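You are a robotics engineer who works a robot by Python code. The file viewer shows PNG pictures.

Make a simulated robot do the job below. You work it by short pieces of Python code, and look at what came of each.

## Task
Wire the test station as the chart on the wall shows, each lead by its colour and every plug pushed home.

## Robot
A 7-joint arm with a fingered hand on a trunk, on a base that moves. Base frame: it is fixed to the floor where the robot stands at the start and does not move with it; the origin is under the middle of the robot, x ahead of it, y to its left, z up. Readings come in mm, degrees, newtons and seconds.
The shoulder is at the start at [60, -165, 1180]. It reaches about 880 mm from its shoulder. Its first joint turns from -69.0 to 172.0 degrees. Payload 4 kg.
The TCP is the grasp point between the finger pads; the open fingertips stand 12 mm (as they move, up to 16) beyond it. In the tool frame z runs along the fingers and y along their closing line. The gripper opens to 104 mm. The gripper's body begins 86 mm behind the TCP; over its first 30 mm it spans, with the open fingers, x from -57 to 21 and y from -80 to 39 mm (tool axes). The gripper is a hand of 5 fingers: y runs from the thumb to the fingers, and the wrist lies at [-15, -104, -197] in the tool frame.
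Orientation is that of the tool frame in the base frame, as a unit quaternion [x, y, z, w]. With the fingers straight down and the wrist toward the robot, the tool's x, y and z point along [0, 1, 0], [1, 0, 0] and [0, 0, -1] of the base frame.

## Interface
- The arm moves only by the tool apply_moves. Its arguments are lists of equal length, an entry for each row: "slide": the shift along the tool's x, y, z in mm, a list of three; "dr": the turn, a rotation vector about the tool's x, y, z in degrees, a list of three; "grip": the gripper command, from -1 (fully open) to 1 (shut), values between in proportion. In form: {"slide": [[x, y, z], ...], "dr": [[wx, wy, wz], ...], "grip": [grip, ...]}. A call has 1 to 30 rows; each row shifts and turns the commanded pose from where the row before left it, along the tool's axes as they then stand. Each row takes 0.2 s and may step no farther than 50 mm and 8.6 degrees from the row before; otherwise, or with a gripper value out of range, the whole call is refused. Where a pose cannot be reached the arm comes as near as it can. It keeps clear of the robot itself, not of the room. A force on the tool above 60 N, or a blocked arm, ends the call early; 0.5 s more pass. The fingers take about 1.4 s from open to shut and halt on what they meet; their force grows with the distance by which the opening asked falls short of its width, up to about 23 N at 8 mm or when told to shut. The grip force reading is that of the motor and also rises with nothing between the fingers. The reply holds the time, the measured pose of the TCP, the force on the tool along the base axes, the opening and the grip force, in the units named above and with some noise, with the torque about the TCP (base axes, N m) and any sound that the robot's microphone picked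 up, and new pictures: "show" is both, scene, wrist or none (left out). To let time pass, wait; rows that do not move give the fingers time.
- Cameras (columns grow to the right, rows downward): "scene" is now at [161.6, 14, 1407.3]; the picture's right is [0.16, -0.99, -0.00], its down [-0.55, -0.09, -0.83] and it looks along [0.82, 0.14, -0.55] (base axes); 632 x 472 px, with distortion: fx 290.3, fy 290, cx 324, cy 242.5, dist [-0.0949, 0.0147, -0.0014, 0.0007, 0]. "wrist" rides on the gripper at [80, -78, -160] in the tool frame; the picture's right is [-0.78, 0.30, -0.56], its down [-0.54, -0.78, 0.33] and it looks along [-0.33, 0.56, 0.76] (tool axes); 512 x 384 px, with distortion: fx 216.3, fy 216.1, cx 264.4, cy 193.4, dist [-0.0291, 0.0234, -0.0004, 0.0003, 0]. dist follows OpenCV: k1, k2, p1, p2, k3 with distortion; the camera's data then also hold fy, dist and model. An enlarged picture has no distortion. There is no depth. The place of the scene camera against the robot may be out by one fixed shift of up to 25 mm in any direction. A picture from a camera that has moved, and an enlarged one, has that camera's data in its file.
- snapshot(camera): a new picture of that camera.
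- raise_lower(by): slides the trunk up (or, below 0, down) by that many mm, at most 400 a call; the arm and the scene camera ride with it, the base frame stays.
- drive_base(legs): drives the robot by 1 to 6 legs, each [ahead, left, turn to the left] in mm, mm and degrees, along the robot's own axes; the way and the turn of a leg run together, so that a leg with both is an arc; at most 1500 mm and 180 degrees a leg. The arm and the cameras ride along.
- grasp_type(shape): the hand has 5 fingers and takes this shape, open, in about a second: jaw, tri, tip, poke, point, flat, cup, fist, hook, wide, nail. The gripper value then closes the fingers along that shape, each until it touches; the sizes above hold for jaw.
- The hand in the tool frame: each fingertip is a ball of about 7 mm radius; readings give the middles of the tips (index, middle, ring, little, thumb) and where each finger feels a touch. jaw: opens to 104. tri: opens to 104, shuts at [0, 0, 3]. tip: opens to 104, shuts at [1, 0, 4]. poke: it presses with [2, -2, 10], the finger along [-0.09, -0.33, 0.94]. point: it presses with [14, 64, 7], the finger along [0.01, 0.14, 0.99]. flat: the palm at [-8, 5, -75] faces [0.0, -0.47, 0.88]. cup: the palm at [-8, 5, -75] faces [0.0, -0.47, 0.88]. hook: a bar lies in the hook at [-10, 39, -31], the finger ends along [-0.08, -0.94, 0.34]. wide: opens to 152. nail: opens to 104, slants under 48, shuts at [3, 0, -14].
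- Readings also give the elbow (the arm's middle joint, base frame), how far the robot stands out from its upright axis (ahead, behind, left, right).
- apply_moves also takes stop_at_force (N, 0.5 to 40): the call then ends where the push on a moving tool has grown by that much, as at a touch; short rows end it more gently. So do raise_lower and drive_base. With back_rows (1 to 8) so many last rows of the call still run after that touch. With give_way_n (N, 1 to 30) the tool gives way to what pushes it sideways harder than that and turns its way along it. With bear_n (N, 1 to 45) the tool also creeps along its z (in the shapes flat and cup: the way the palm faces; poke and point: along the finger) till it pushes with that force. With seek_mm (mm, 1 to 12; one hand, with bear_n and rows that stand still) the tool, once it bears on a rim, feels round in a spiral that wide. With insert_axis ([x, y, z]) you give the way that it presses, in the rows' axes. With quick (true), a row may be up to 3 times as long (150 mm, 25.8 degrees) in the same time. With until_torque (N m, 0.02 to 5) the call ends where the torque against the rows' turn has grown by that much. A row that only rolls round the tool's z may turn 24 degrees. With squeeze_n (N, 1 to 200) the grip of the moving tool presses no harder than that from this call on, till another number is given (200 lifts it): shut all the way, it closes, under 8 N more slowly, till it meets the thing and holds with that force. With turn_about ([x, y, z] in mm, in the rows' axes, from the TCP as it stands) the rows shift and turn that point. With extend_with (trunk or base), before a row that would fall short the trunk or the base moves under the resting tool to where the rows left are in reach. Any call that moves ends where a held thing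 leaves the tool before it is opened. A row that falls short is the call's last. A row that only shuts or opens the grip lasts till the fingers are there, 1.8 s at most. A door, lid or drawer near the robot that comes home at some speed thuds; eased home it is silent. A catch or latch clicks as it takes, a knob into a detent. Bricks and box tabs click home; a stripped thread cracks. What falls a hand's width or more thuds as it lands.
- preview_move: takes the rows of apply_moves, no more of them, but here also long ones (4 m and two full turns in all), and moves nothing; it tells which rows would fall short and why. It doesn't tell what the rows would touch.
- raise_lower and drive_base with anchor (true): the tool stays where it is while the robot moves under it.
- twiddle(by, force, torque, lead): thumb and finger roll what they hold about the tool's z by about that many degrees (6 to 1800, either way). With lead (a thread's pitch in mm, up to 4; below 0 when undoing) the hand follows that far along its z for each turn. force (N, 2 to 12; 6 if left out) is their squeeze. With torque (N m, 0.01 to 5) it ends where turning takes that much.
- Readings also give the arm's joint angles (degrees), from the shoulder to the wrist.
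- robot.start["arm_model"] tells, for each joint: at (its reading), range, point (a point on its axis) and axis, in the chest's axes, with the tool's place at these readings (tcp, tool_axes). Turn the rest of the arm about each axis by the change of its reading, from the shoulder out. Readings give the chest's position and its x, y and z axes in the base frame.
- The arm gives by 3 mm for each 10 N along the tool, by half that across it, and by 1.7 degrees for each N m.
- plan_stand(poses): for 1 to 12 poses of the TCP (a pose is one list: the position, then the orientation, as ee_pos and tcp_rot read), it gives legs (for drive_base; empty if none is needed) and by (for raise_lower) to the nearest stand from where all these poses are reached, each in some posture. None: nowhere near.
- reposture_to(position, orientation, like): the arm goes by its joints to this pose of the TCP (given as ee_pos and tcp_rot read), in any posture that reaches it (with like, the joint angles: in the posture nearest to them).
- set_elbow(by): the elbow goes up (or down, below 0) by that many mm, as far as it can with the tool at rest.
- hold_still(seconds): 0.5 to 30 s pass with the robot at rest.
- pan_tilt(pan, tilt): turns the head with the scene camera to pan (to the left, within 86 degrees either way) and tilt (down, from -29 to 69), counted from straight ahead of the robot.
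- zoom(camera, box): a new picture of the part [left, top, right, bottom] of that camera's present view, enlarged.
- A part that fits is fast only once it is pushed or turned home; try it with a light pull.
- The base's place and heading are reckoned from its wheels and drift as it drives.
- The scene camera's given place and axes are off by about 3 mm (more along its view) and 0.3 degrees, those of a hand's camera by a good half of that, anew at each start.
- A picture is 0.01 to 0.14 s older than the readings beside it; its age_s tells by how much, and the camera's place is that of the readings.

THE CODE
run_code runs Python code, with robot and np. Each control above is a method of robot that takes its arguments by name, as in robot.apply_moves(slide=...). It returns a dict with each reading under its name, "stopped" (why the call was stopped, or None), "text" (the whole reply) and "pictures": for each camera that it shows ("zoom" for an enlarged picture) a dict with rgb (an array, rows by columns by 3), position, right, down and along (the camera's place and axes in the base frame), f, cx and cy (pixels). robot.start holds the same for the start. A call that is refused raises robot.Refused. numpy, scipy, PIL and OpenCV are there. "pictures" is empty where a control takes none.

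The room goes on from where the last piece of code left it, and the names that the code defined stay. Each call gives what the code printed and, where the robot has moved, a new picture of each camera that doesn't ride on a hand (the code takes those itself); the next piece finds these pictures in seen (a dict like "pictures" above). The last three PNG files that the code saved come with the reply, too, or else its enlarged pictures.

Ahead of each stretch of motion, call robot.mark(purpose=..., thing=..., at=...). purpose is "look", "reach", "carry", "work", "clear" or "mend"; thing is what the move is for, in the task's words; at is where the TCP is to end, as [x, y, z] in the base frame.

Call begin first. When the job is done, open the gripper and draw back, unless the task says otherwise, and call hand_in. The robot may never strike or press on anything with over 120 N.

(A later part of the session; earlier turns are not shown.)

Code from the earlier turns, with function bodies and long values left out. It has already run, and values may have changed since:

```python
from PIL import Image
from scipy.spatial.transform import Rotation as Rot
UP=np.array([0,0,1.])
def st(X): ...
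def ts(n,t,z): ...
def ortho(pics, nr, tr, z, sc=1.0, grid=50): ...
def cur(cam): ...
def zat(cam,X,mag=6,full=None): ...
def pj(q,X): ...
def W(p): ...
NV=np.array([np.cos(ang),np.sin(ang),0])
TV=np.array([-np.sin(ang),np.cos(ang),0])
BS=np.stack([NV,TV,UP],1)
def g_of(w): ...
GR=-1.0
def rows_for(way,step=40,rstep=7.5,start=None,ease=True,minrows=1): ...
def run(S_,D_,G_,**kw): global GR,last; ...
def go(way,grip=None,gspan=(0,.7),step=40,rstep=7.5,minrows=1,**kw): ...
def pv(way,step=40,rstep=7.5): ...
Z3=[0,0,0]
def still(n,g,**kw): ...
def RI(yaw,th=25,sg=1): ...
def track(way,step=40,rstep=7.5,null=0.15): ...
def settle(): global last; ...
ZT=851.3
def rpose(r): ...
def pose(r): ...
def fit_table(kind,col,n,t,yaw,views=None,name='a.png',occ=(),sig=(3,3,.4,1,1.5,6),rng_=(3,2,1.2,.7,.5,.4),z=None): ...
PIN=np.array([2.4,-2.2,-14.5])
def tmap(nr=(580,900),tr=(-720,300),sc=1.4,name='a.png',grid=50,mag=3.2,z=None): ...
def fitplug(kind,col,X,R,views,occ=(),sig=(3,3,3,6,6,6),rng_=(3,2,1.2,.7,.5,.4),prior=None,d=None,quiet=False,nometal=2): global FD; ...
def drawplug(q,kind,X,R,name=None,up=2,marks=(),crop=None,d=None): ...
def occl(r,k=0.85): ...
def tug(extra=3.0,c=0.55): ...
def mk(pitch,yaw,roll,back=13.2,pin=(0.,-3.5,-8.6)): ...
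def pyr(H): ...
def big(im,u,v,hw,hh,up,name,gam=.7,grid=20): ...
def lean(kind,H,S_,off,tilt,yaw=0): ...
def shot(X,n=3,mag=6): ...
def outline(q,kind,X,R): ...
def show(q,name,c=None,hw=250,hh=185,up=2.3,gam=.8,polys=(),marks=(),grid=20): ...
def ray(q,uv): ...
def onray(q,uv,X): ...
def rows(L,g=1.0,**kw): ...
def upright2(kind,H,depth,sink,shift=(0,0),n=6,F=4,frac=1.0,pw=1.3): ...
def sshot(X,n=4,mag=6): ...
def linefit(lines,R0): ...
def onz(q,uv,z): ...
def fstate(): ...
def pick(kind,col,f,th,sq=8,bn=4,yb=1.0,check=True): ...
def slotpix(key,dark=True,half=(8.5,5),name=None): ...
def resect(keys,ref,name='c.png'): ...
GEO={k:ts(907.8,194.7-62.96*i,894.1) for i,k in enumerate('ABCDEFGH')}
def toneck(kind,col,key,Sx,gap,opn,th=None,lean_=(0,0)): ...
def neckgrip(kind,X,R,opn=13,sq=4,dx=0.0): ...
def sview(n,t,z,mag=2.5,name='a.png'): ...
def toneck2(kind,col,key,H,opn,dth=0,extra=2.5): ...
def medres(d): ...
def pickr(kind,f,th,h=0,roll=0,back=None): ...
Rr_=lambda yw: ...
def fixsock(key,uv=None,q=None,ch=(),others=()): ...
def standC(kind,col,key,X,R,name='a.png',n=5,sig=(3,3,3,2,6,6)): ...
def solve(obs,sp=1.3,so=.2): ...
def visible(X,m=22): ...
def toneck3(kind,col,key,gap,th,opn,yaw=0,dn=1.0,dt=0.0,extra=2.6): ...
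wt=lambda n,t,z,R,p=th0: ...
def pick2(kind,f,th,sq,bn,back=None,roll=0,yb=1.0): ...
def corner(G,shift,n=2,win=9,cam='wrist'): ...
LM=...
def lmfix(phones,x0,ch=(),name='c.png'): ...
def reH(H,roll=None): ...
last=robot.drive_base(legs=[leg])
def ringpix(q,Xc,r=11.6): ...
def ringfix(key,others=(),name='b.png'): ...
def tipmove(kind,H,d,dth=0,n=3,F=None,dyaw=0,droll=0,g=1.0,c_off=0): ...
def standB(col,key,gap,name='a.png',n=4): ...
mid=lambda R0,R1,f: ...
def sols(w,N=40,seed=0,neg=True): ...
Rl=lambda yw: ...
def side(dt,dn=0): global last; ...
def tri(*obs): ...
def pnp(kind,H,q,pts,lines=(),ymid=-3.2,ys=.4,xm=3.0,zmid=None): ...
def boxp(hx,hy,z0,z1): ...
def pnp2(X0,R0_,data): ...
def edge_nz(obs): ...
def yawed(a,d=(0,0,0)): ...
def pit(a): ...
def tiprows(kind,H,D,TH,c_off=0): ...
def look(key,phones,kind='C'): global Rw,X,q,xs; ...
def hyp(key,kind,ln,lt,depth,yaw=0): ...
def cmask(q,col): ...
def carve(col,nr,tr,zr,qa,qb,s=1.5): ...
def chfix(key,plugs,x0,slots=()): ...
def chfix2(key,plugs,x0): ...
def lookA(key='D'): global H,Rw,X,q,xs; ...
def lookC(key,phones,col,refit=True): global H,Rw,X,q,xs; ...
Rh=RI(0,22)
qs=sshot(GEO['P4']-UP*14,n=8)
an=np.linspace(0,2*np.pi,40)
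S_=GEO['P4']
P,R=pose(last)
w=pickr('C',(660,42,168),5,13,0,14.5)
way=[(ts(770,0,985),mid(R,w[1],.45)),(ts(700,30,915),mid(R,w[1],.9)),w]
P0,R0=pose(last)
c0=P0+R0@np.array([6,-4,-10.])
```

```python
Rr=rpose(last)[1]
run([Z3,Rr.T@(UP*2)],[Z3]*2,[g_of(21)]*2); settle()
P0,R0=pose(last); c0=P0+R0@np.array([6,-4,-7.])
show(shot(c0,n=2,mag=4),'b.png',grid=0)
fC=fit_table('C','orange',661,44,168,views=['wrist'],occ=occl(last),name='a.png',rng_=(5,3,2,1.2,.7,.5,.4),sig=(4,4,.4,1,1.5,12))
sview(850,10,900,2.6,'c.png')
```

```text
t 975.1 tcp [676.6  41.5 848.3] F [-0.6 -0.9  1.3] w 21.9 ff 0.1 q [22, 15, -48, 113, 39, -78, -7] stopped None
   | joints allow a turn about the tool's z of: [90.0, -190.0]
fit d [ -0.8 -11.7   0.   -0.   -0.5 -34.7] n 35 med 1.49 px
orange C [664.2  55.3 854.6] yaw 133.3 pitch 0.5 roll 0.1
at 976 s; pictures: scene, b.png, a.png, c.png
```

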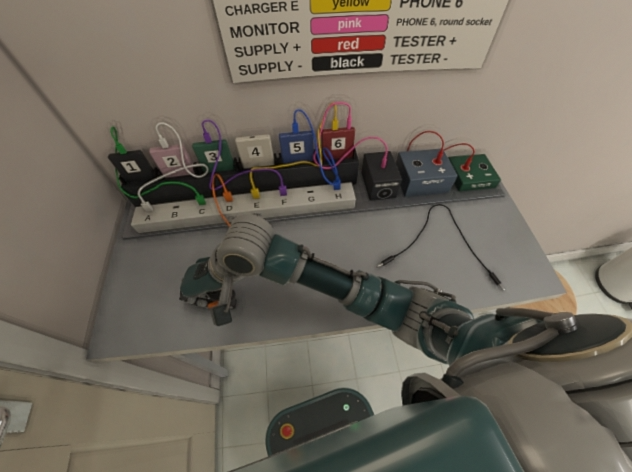

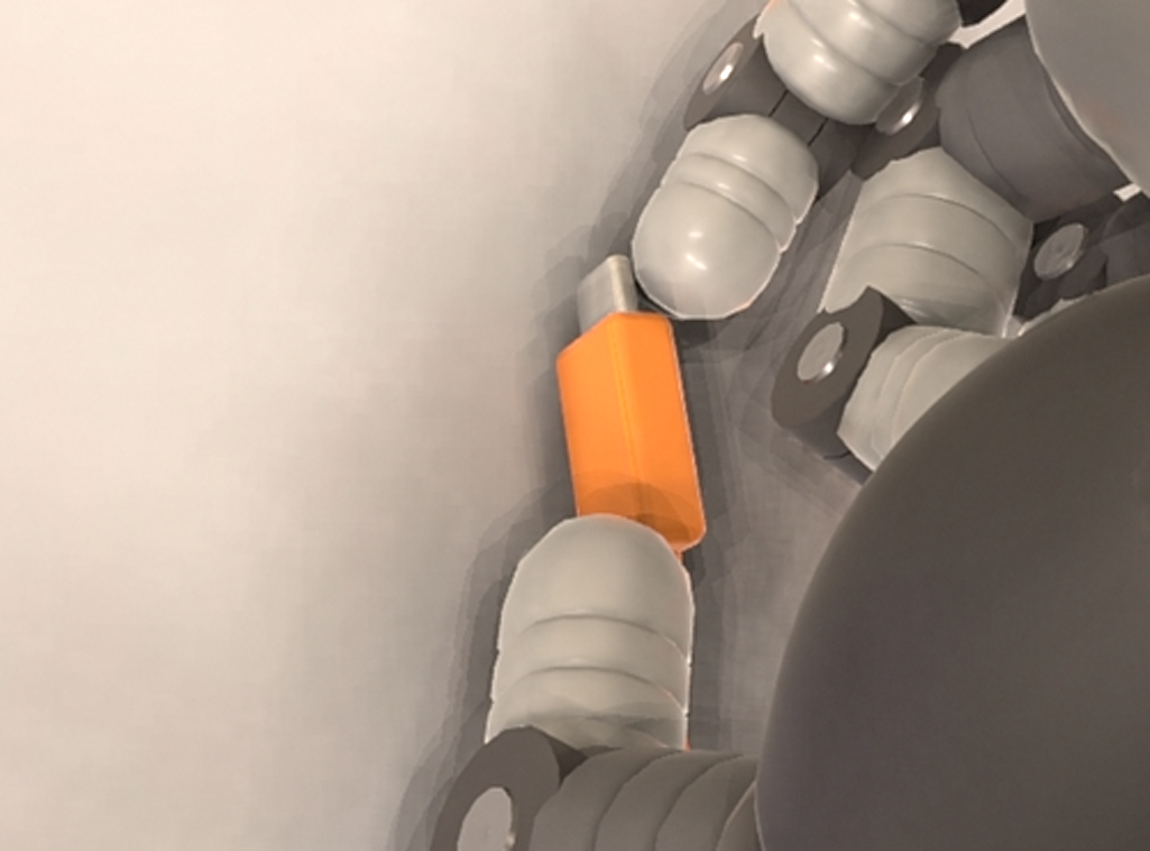

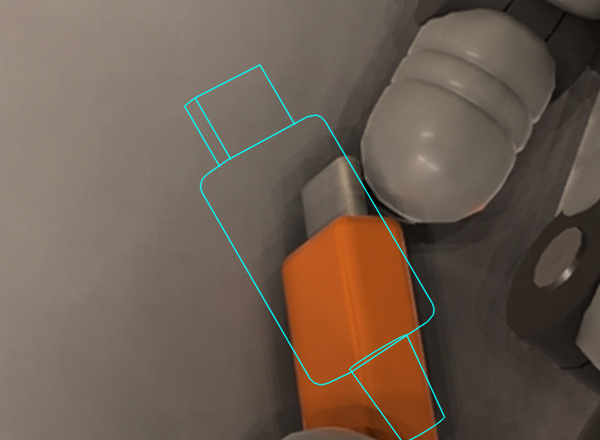

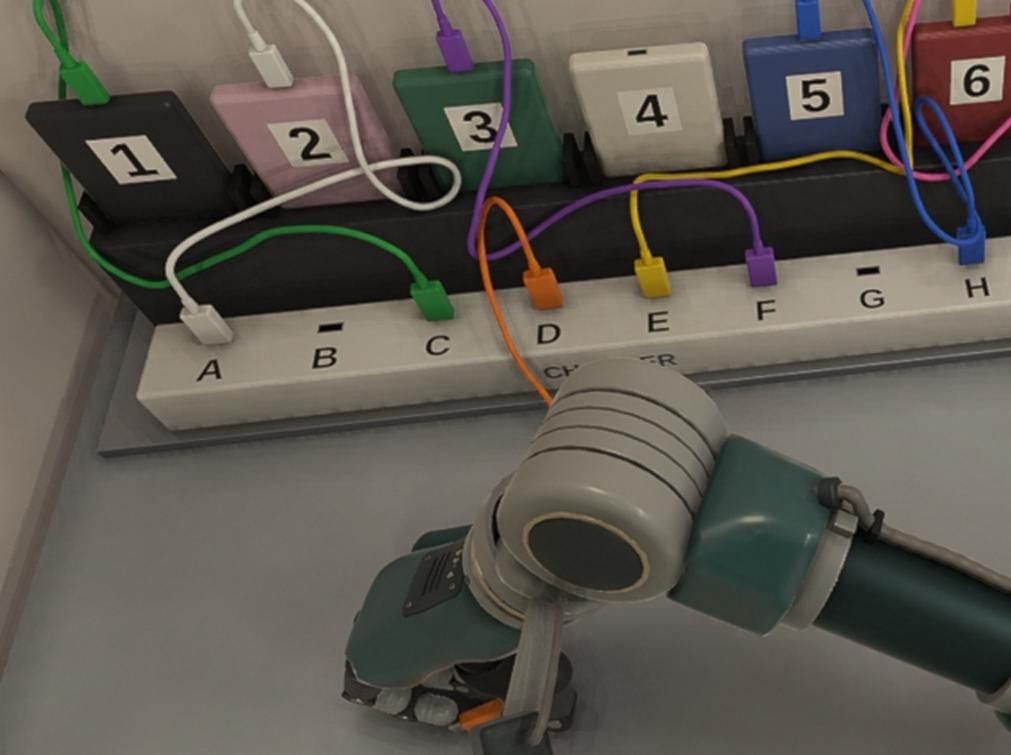

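```python
robot.mark(purpose='mend',thing='free orange small plug',at=(pose(last)[0]+UP*24).tolist())
rows([(0,0,6),(0,0,9),(0,0,9)],g=GR); settle(); fstate()
P0,R0=pose(last); c0=ts(680,35,ZT+4)
show(shot(c0,n=2,mag=2.5),'b.png',grid=0)
Image.fromarray(ortho([W(cur('wrist')),W(zat('wrist',c0,2.5))],(600,800),(-80,120),ZT+3,4,20)).save('a.png')
tmap((590,900),(-100,160),3,'c.png',grid=20,mag=5)
```

```text
t 976.5 tcp [676.2  42.7 873.2] F [ 0.8  0.1 -0.3] w 21.0 ff 0.0 q [24, 14, -47, 115, 40, -81, -4] stopped None
   | joints allow a turn about the tool's z of: [90.0, -190.0]
['mean force: [0.3, 0.1, 0.37]'] touch [] tips [2.8, 17.9, -13.5] [2.1, -19.0, -14.9] w 21.0 ff 0.1
at 977 s; pictures: scene, b.png, a.png, c.png
```

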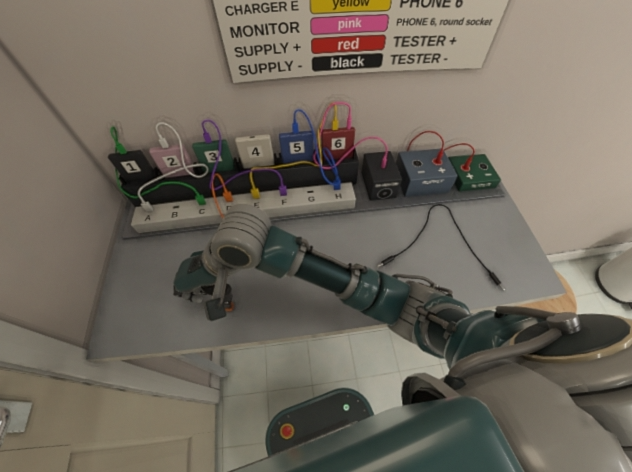

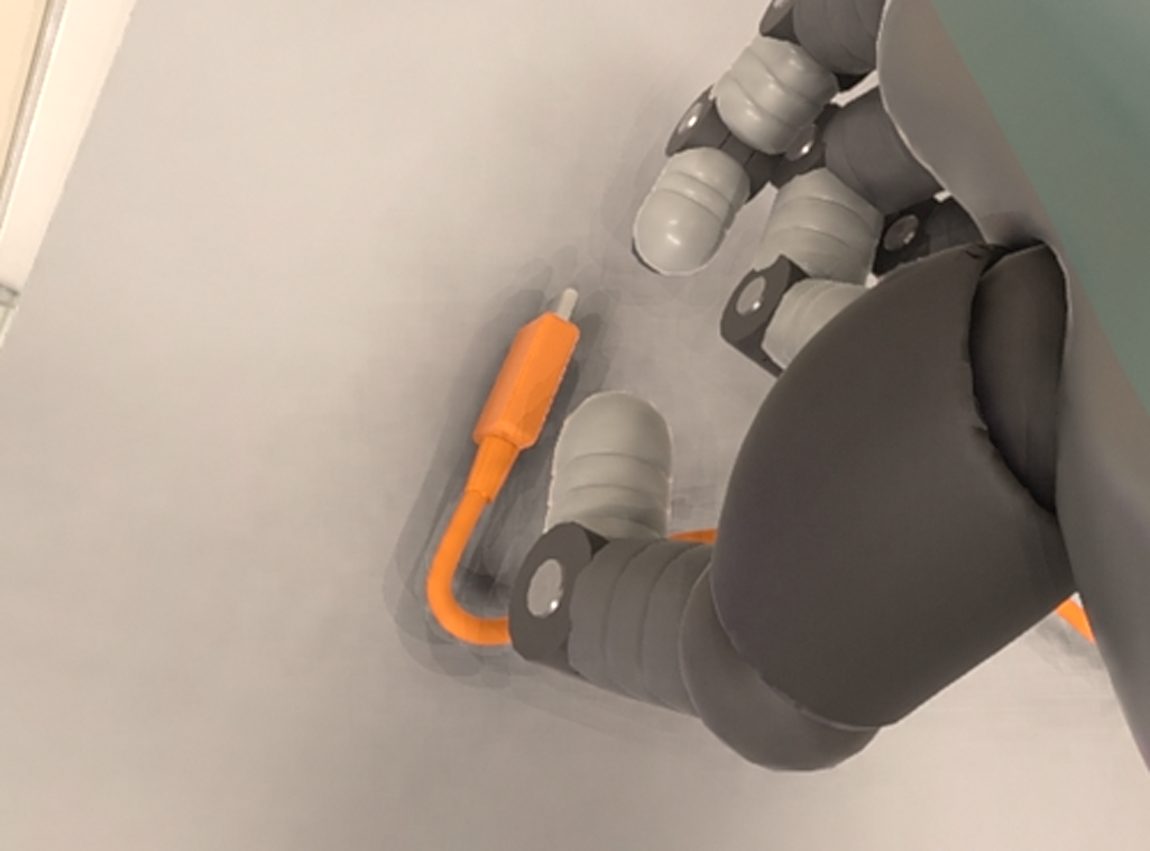

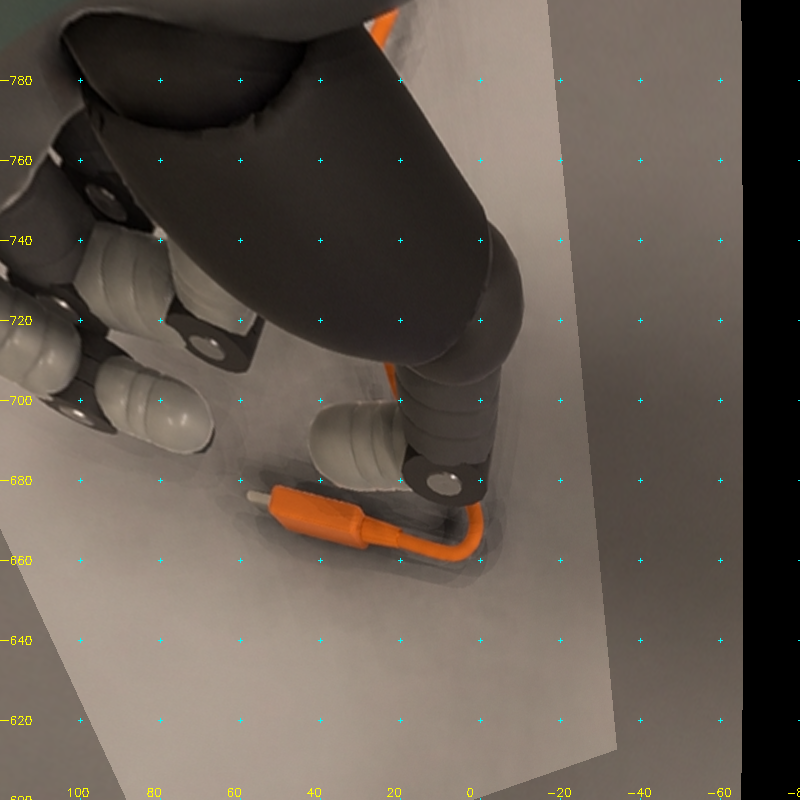

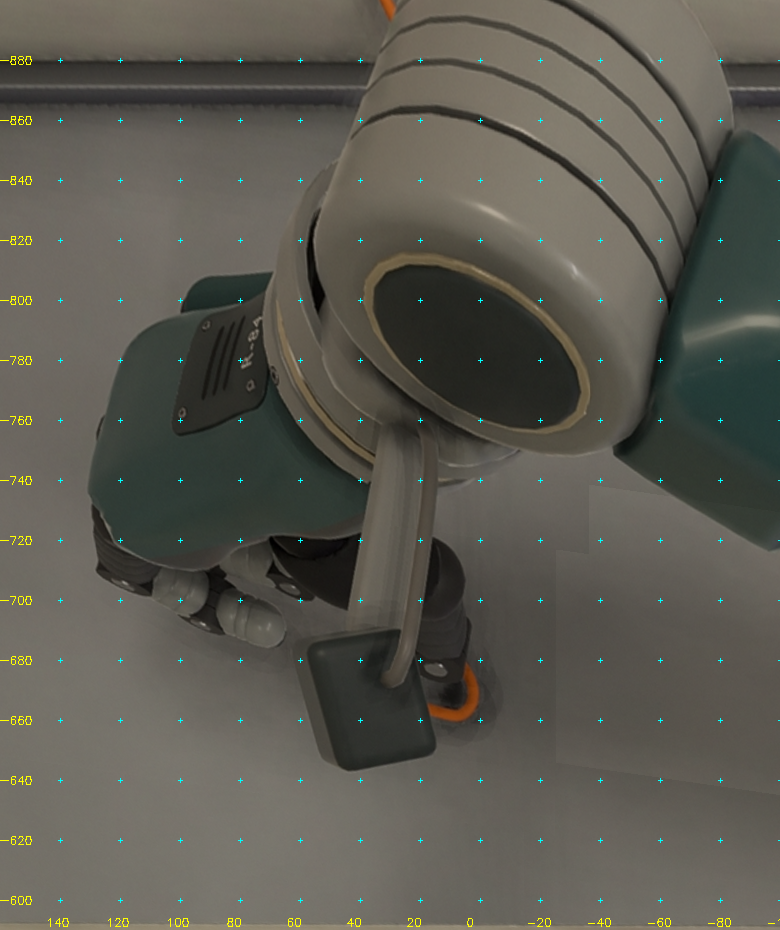

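```python
def edgeR(yaw,roll):
    x=ts(np.cos(np.radians(yaw)),np.sin(np.radians(yaw)),0); y=ts(np.sin(np.radians(yaw)),-np.cos(np.radians(yaw)),0); R=np.stack([x,y,-UP],1)
    return R@Rot.from_euler('x',roll,degrees=True).as_matrix()
q=shot(ts(672,42,ZT+6),n=4); ims=[]
for roll in (90,110):
    X,R=fitplug('C','orange',ts(672,49,ZT+6.2),edgeR(77,roll),[q],occl(last),sig=(4,4,4,15,4,8),rng_=(5,3,2,1.2,.7,.5,.4),prior=lambda X,R:np.array([(X[2]-ZT-6.3)/.1]))
    A=BS.T@R; print(st(X),'yaw',np.degrees(np.arctan2(A[1,0],A[0,0])),'pitch',np.degrees(A[2,0]),'width axis',A[:,1])
    ims.append(drawplug(q,'C',X,R,up=2,crop=(560,640)))
Image.fromarray(np.hstack(ims)).save('a.png')
```

```text
fit d [-0.3 -0.1  0.1  1.6  1.6  1.3] n 119 med 0.35 px
[671.8  48.7 857.6] yaw 75.36918352261307 pitch -1.3239157354323619 width axis [-0. -0. -1.]
fit d [ -0.3  -0.    0.2 -18.3   1.9   1. ] n 119 med 0.35 px
[671.8  48.7 857.6] yaw 75.36867716646 pitch -1.3164184756225366 width axis [-0. -0. -1.]
at 977 s; pictures: a.png
```

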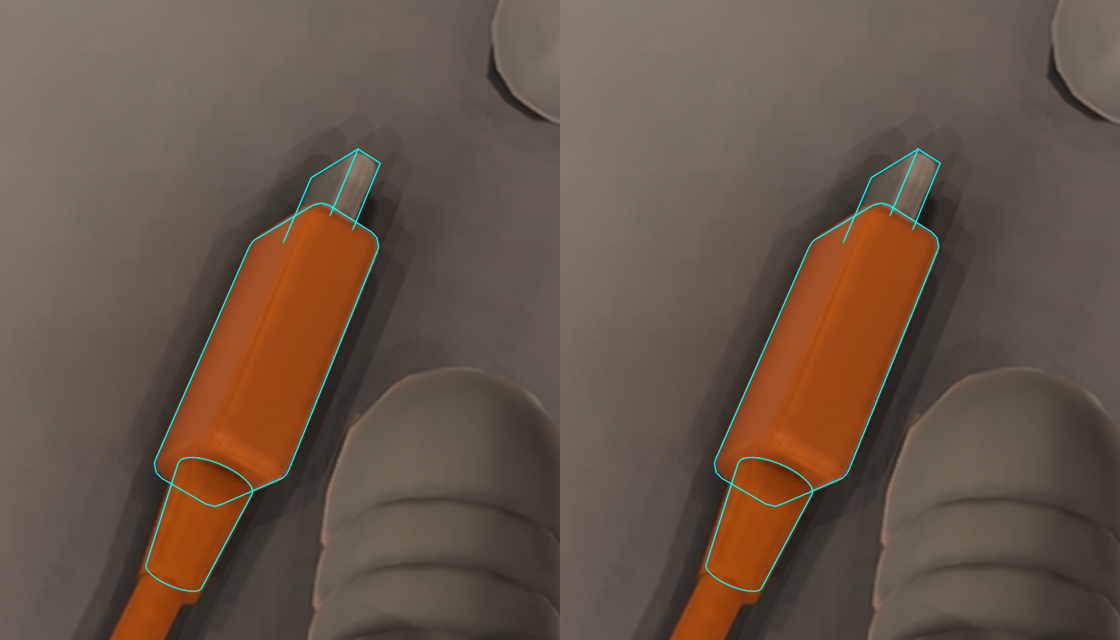

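```python
fE=(671.8,48.7,75.4)
P,R=pose(last)
w=pickr('C',fE,6,16,0,11.5); w0=pickr('C',fE,6,1.0,0,11.5)
way=[w,w0]
An=st(GEO['D'])+[0,0,37]
for f in [(555,190,152),(545,120,162),(535,60,171)]:
    e=pickr('C',f,6,40,0,11.5); a_=np.array([np.cos(np.radians(f[2])),np.sin(np.radians(f[2]))]); nk=np.array([*(np.array(f[:2])-a_*31),ZT+47]); print(f,np.linalg.norm(nk-An))
    pv([w,w0,e])
track([w,w0,pickr('C',(555,190,152),6,40,0,11.5)])
```

```text
(555, 190, 152) 372.9426953484113
23 rows: every row is in reach
fingertips at the last pose, as now bent (base frame): [[495.0, 355.0, 898.0], [505.0, 330.0, 930.0], [522.0, 324.0, 937.0], [533.0, 319.0, 943.0], [489.0, 318.0, 900.0]]
(545, 120, 162) 355.34291892590784
25 rows: every row is in reach
fingertips at the last pose, as now bent (base frame): [[502.0, 287.0, 898.0], [515.0, 265.0, 931.0], [533.0, 261.0, 937.0], [545.0, 259.0, 943.0], [502.0, 250.0, 900.0]]
(535, 60, 171) 351.5841242392417
26 rows: every row is in reach
fingertips at the last pose, as now bent (base frame): [[505.0, 228.0, 898.0], [523.0, 208.0, 931.0], [540.0, 208.0, 937.0], [552.0, 207.0, 943.0], [511.0, 192.0, 900.0]]
0 [676.  43. 873.] [ 26.  16. -49. 114.  41. -80.  -3.] e0 0 wr [ 687.  -68. 1067.] el [ 586. -344.  940.]
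3 [674.  40. 873.] [ 24.  17. -54. 120.  25. -80.  21.] e0 0 wr [ 646.  -67. 1067.] el [ 577. -352.  936.]
6 [672.  38. 871.] [ 21.  13. -58. 122.   5. -89.  44.] e0 0 wr [ 604.  -50. 1065.] el [ 557. -334.  923.]
9 [671.  37. 868.] [  16.    5.  -59.  120.  -14. -100.   59.] e0 0 wr [ 574.  -17. 1062.] el [ 522. -293.  908.]
12 [671.  36. 861.] [   6.   -7.  -54.  113.  -36. -106.   66.] e0 0 wr [ 561.   25. 1055.] el [ 451. -233.  899.]
15 [664.  46. 846.] [  4.  -4. -52. 116. -28. -95.  53.] e0 0 wr [ 563.    2. 1040.] el [ 442. -257.  895.]
18 [638.  84. 852.] [  9.  -1. -57. 116. -13. -90.  40.] e0 0 wr [ 563.    3. 1046.] el [ 476. -267.  898.]
21 [592. 150. 871.] [ 20.  -3. -65. 111.   4. -87.  32.] e0 0 wr [ 556.   46. 1065.] el [ 531. -237.  917.]
23 [567. 186. 884.] [ 28.  -6. -70. 106.  13. -85.  32.] e0 0 wr [ 549.   77. 1078.] el [ 566. -211.  938.]
at 977 s; pictures: scene
```

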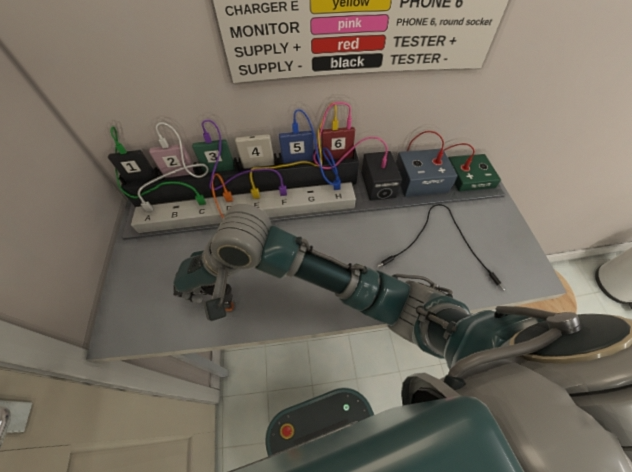

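```python
print([k for k in last.keys()])
print(st(np.array(last['elbow'])))
track([w,w0,pickr('C',(555,190,152),6,40,0,11.5)],null=0.0)
r=robot.preview_move(**dict(zip(('slide','dr'),[x.tolist() for x in rows_for([w,w0],40,7.5)[:2]])),grip=[GR]*len(rows_for([w,w0],40,7.5)[0])); print(r)
```

```text
['stopped', 'text', 'clock', 'ee_pos', 'tcp_rot', 'ft_force', 'mean force', 'ft_torque', 'gripper_width', 'finger_force', 'shape', 'fingertips', 'joint angles', 'elbow', 'trunk travel left (down, up)', 'robot x, y, heading', 'stands out', 'chest position', 'chest axes', 'head pan, tilt', 'pictures']
[ 575.3 -335.5  933.3]
0 [676.  43. 873.] [ 24.  14. -47. 114.  40. -81.  -5.] e0 0 wr [ 687.  -68. 1067.] el [ 577. -337.  933.]
3 [674.  40. 873.] [ 18.  12. -47. 120.  22. -84.  13.] e0 0 wr [ 646.  -67. 1067.] el [ 542. -331.  917.]
6 [672.  38. 871.] [ 12.   6. -49. 122.  -1. -90.  32.] e0 0 wr [ 604.  -50. 1065.] el [ 501. -305.  902.]
9 [671.  37. 868.] [  7.  -1. -51. 120. -21. -97.  48.] e0 0 wr [ 574.  -17. 1062.] el [ 464. -269.  896.]
12 [671.  36. 861.] [   4.   -9.  -52.  113.  -38. -104.   64.] e0 0 wr [ 561.   25. 1055.] el [ 437. -226.  900.]
15 [664.  46. 846.] [  5.  -3. -53. 116. -27. -96.  54.] e0 0 wr [ 563.    2. 1040.] el [ 449. -260.  895.]
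18 [638.  84. 852.] [  9.  -1. -56. 116. -13. -90.  40.] e0 0 wr [ 563.    3. 1046.] el [ 475. -267.  898.]
21 [592. 150. 871.] [ 16.  -6. -61. 111.   1. -87.  27.] e0 0 wr [ 556.   46. 1065.] el [ 504. -229.  910.]
23 [567. 186. 884.] [ 19. -10. -64. 106.   7. -86.  22.] e0 0 wr [ 549.   77. 1078.] el [ 514. -200.  921.]
{'stopped': None, 'text': 'every row is in reach\nfingertips at the last pose, as now bent (base frame): [[652.0, 224.0, 859.0], [631.0, 209.0, 892.0], [628.0, 191.0, 898.0], [626.0, 179.0, 904.0], [615.0, 221.0, 861.0]]', 'every row is in reach': '', 'fingertips at the last pose, as now bent (base frame)': [[652.0, 224.0, 859.0], [631.0, 209.0, 892.0], [628.0, 191.0, 898.0], [626.0, 179.0, 904.0], [615.0, 221.0, 861.0]], 'pictures': {}}
at 977 s; pictures: scene
```

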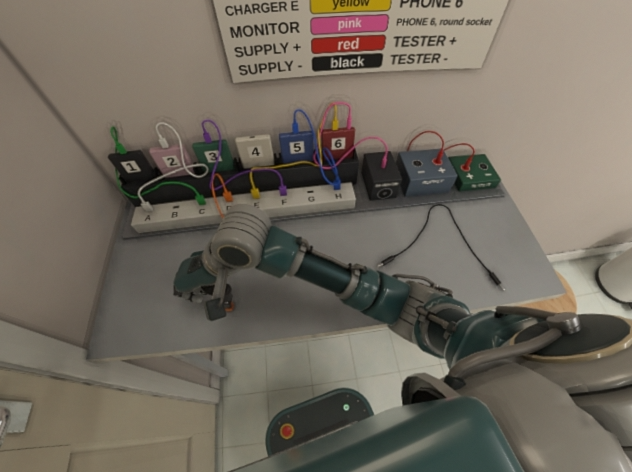

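```python
robot.mark(purpose='mend',thing='pinch orange small plug to straighten its cord',at=w0[0].tolist())
go([w],grip=g_of(17),step=30,rstep=8); settle(); print(st(np.array(last['elbow'])))
q=shot(ts(672,42,ZT+6),n=3)
X,R=fitplug('C','orange',X,R if False else edgeR(75.4,90),[q],occl(last),sig=(4,4,4,8,3,5),rng_=(4,3,2,1.2,.7,.5,.4),prior=lambda X,R:np.array([(X[2]-ZT-6.3)/.1]))
drawplug(q,'C',X,R,'a.png',up=2,crop=(900,700)); P0,R0=pose(last)
pp=X-R[:,0]*11.5+UP*(1.0+16); print(st(X),'pinch pt in tool',R0.T@(pp-P0),PIN,'axis',R0.T@R[:,0]*57.3)
```

```text
t 980.7 tcp [670.6  36.4 860.5] F [-1.   0.9  0.3] w 17.6 ff 0.0 q [14, -3, -60, 113, -28, -112, 76] stopped None
   | joints allow a turn about the tool's z of: [10.0, -300.0]
   rows 13 err [-0.2  0.2  0.6] [-0.1  0.1  0.1]
[ 500.9 -247.   904.3]
fit d [ 3.7  0.   2.8  1.3 -0.3 -0.3] n 78 med 0.35 px
[670.   53.  857.6] pinch pt in tool [  5.9  -4.8 -13.4] [  2.4  -2.2 -14.5] axis [57.  -0.1  5.5]
at 981 s; pictures: scene, a.png
```

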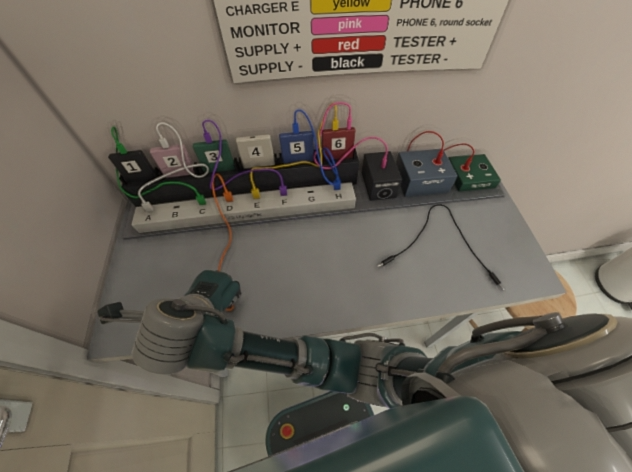

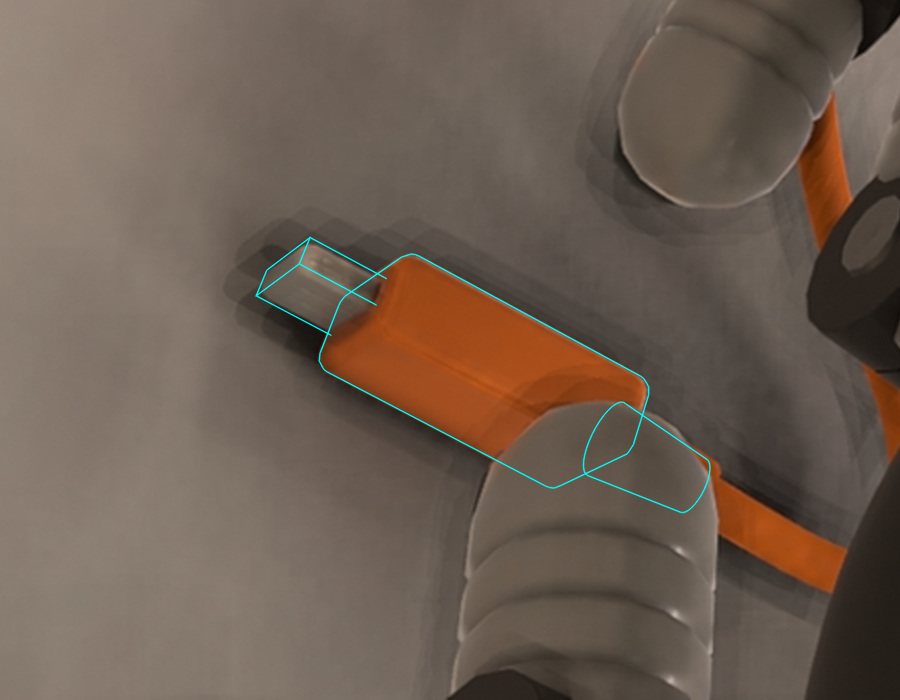

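```python
Rr=rpose(last)[1]; d=st(Rr@np.array([3.0,-1.8,0])); d[2]=0
rows([d*.7+[0,0,-5],d*.3+[0,0,-5],(0,0,-2.5),(0,0,-1.5),(0,0,-1.3)],g=GR,stop_at_force=2.2); fstate()
still(2,1.0,squeeze_n=8); fstate()
P0,R0=pose(last); show(shot(P0+R0@np.array([4,-3,-12.]),n=2,mag=4),'a.png',grid=0)
```

```text
t 982.5 tcp [670.3  39.5 846.6] F [-0.4 -0.3  0.4] w 17.6 ff 0.1 q [14, -2, -62, 111, -27, -110, 78] stopped None
   | joints allow a turn about the tool's z of: [10.0, -300.0]
[] touch [] tips [2.0, 17.0, -13.0] [1.8, -17.1, -14.8] w 17.6 ff 0.1
t 984.2 tcp [670.4  39.6 846.7] F [-0.5  0.1  0.1] w 1.6 ff 7.7 q [14, -2, -62, 111, -27, -110, 78] stopped None
   | mean force: [0.07, -0.03, 0.04]
   | touch: [[1.7, 0.4, -11.0], -, -, -, [1.2, -6.4, -12.3]]
   | joints allow a turn about the tool's z of: [10.0, -300.0]
['mean force: [0.07, -0.03, 0.04]'] touch [[1.7, 0.4, -11.0], [1.2, -6.4, -12.3]] tips [3.9, 6.0, -13.2] [2.7, -12.6, -14.8] w 1.6 ff 7.7
at 984 s; pictures: scene, a.png
```

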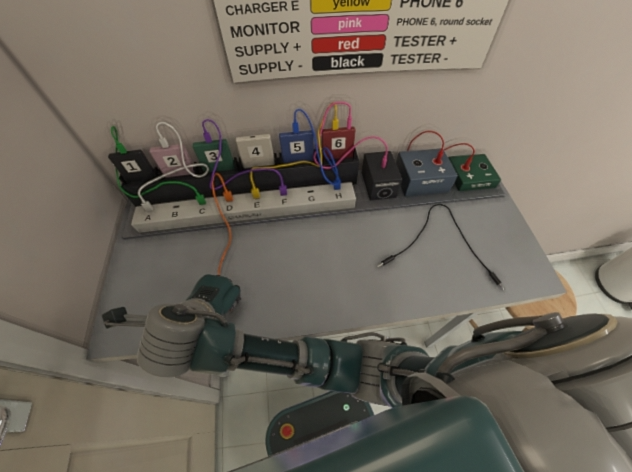

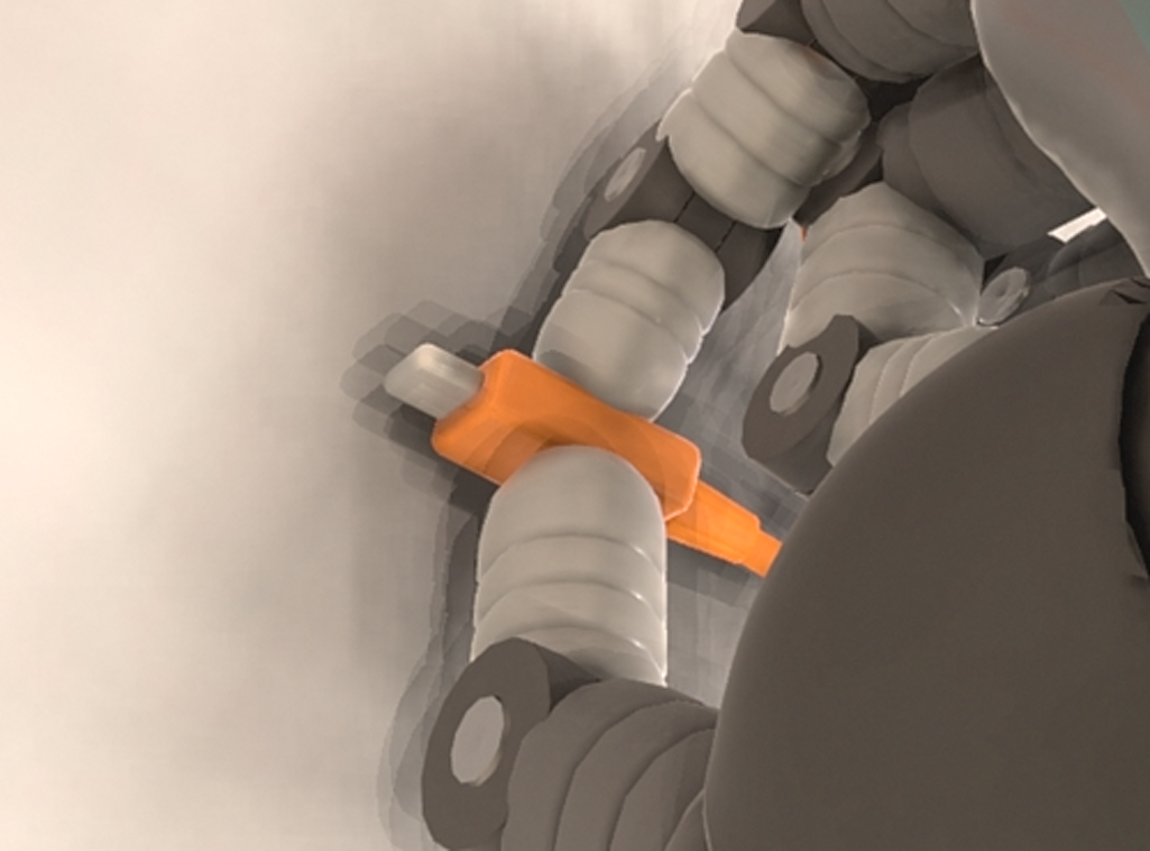

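```python
P,R=pose(last); e=pickr('C',(570,170,154),6,42,0,11.5)
way=[(P+UP*14,R),(ts(640,80,880),mid(R,e[1],.55)),e]
pv(way)
robot.mark(purpose='mend',thing='draw orange cord straight',at=e[0].tolist())
go(way,step=25,rstep=7); settle(); fstate(); print(st(np.array(last['elbow'])))
sview(780,70,900,1.9,'a.png'); sview(905,5,925,5,'b.png')
P0,R0=pose(last); show(shot(P0+R0@np.array([-10,-3,-12.]),n=1,mag=2),'c.png',grid=0)
```

```text
11 rows: every row is in reach
fingertips at the last pose, as now bent (base frame): [[511.0, 328.0, 898.0], [525.0, 316.0, 938.0], [542.0, 310.0, 944.0], [553.0, 308.0, 948.0], [510.0, 310.0, 900.0]]
t 987.2 tcp [581.8 167.5 884.5] F [-0.1  0.   0.4] w 1.6 ff 8.0 q [33, -1, -72, 109, 19, -82, 34] stopped None
   | touch: [[2.5, 1.1, -10.6], -, -, -, [1.4, -5.9, -11.5]]
   | joints allow a turn about the tool's z of: [40.0, -150.0]
   rows 12 err [-0.2  0.9 -1.5] [0.2 0.  0.1]
['mean force: [0.07, -0.21, 0.04]'] touch [[2.3, 0.8, -11.4], [1.4, -6.2, -11.9]] tips [3.9, 6.0, -13.2] [2.7, -12.6, -14.8] w 1.6 ff 8.0
[ 595.7 -236.   947.8]
at 988 s; pictures: scene, a.png, b.png, c.png
```

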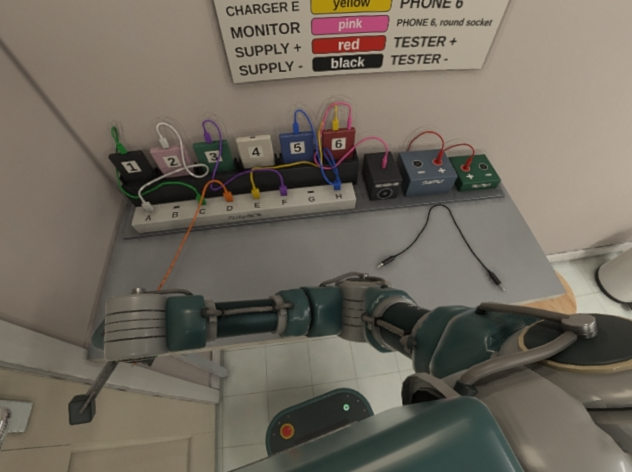

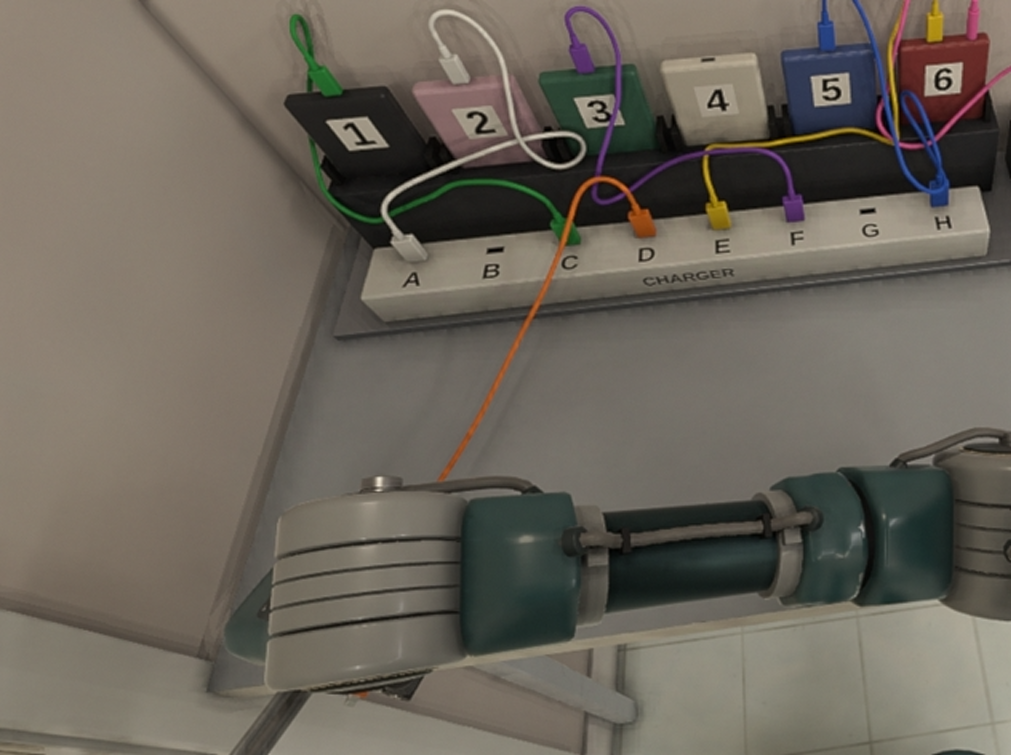

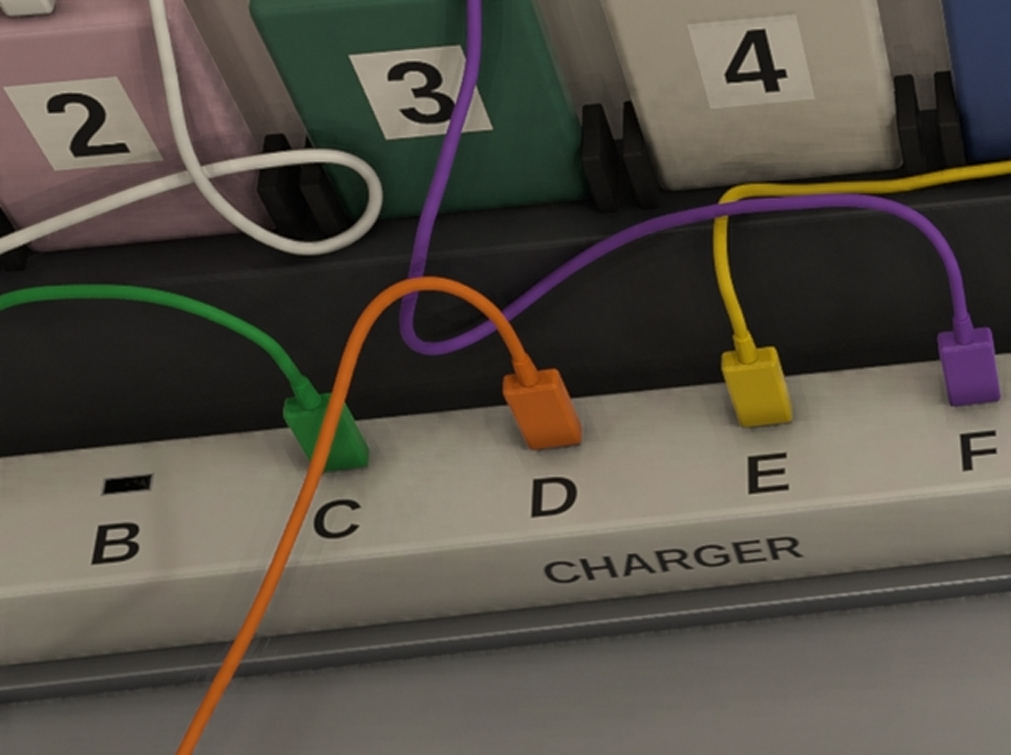

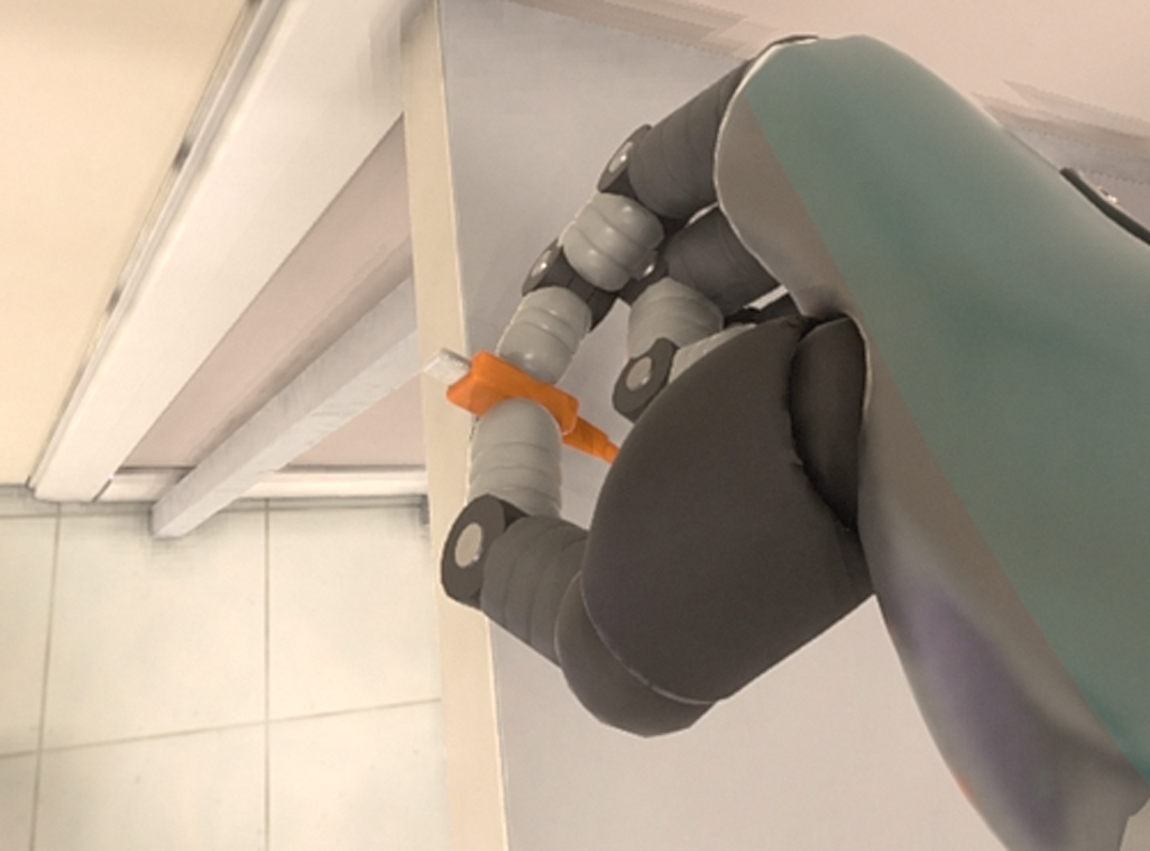

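```python
rows([(-5.5,2.4,0)]*8,stop_at_force=1.5); settle(); fstate()
sview(780,70,900,1.9,'a.png'); sview(905,5,925,5,'b.png')
```

```text
t 990.2 tcp [537.8 185.4 883.7] F [0.3 0.2 0.7] w 1.4 ff 7.7 q [42, -4, -84, 109, 20, -81, 49] stopped None
   | touch: [[2.0, 0.4, -10.9], -, -, -, [1.5, -5.3, -12.2]]
   | joints allow a turn about the tool's z of: [40.0, -130.0]
['mean force: [0.87, -0.17, -0.35]'] touch [[2.3, 0.5, -11.6], [1.0, -5.7, -12.3]] tips [3.9, 6.0, -13.2] [2.7, -12.6, -14.8] w 1.4 ff 8.1
at 991 s; pictures: scene, a.png, b.png
```

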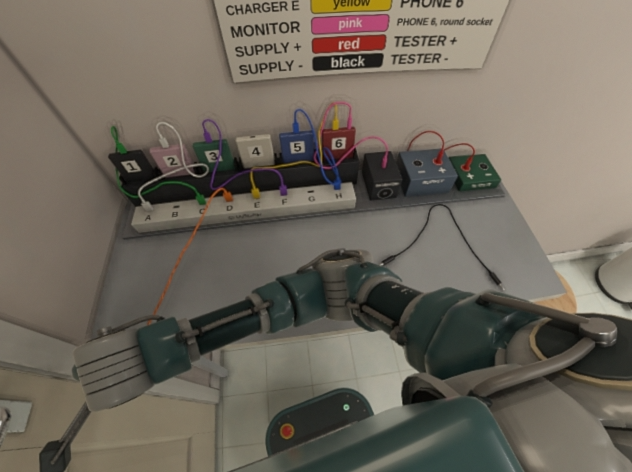

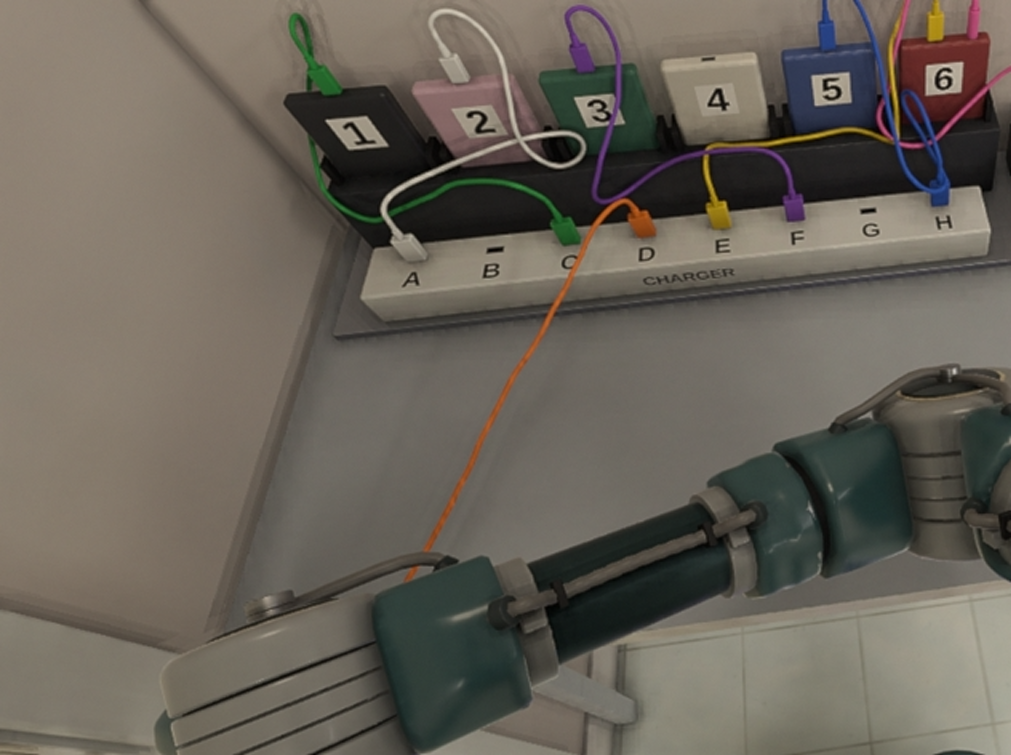

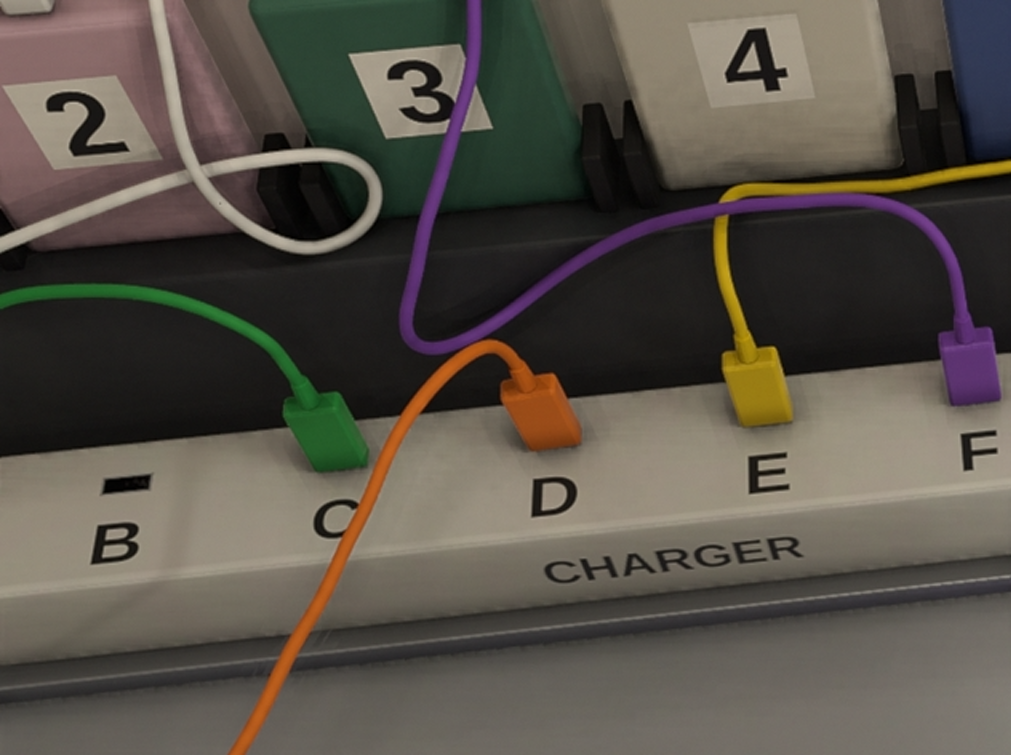

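```python
last=robot.hold_still(seconds=25); print(last['mean force'])
w=pickr('C',(624,131,156),6,7,0,11.5)
way=[pickr('C',(600,145,155),6,32,0,11.5),w]; pv(way)
robot.mark(purpose='mend',thing='lay orange small plug flat',at=w[0].tolist())
go(way,step=16,rstep=5)
rows([(0,0,-2.5),(0,0,-1.5),(0,0,-1.3),(0,0,-1.3),(0,0,-1.3)],stop_at_force=1.6); fstate()
sview(780,70,880,1.9,'a.png')
P0,R0=pose(last); show(shot(P0+R0@np.array([-10,-3,-12.]),n=1,mag=2),'c.png',grid=0)
```

```text
[0.56, -0.15, -0.01]
4 rows: every row is in reach
fingertips at the last pose, as now bent (base frame): [[573.0, 306.0, 866.0], [588.0, 295.0, 909.0], [606.0, 292.0, 915.0], [618.0, 289.0, 919.0], [573.0, 288.0, 867.0]]
t 1017.7 tcp [635.5 128.2 851.9] F [0.  0.1 0. ] w 1.4 ff 8.6 q [48, 12, -83, 108, 32, -66, 40] stopped None
   | touch: [[2.3, 0.5, -10.6], -, -, -, [1.0, -5.9, -11.8]]
   | joints allow a turn about the tool's z of: [70.0, -200.0]
   rows 8 err [-0.7  0.2  1. ] [-0.1  0.1  0.1]
t 1019.3 tcp [636.4 125.5 843.7] F [0.2 0.1 1.2] w 1.5 ff 8.3 q [48, 12, -83, 107, 31, -66, 40] stopped stopped in row 5: the force on the tool changed by as much as was asked; the commanded pose now lies on the row's line, as far along as the tool got
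   | touch: [[1.8, 0.2, -10.9], -, -, -, [0.1, -5.9, -12.0]]
   | joints allow a turn about the tool's z of: [70.0, -200.0]
   | stopped in row 5: the force on the tool changed by as much as was asked; the commanded pose now lies on the row's line, as far along as the tool got
[] touch [[1.8, 0.2, -10.9], [0.1, -5.9, -12.0]] tips [3.9, 6.0, -13.2] [2.7, -12.6, -14.8] w 1.5 ff 8.3
at 1019 s; pictures: scene, a.png, c.png
```

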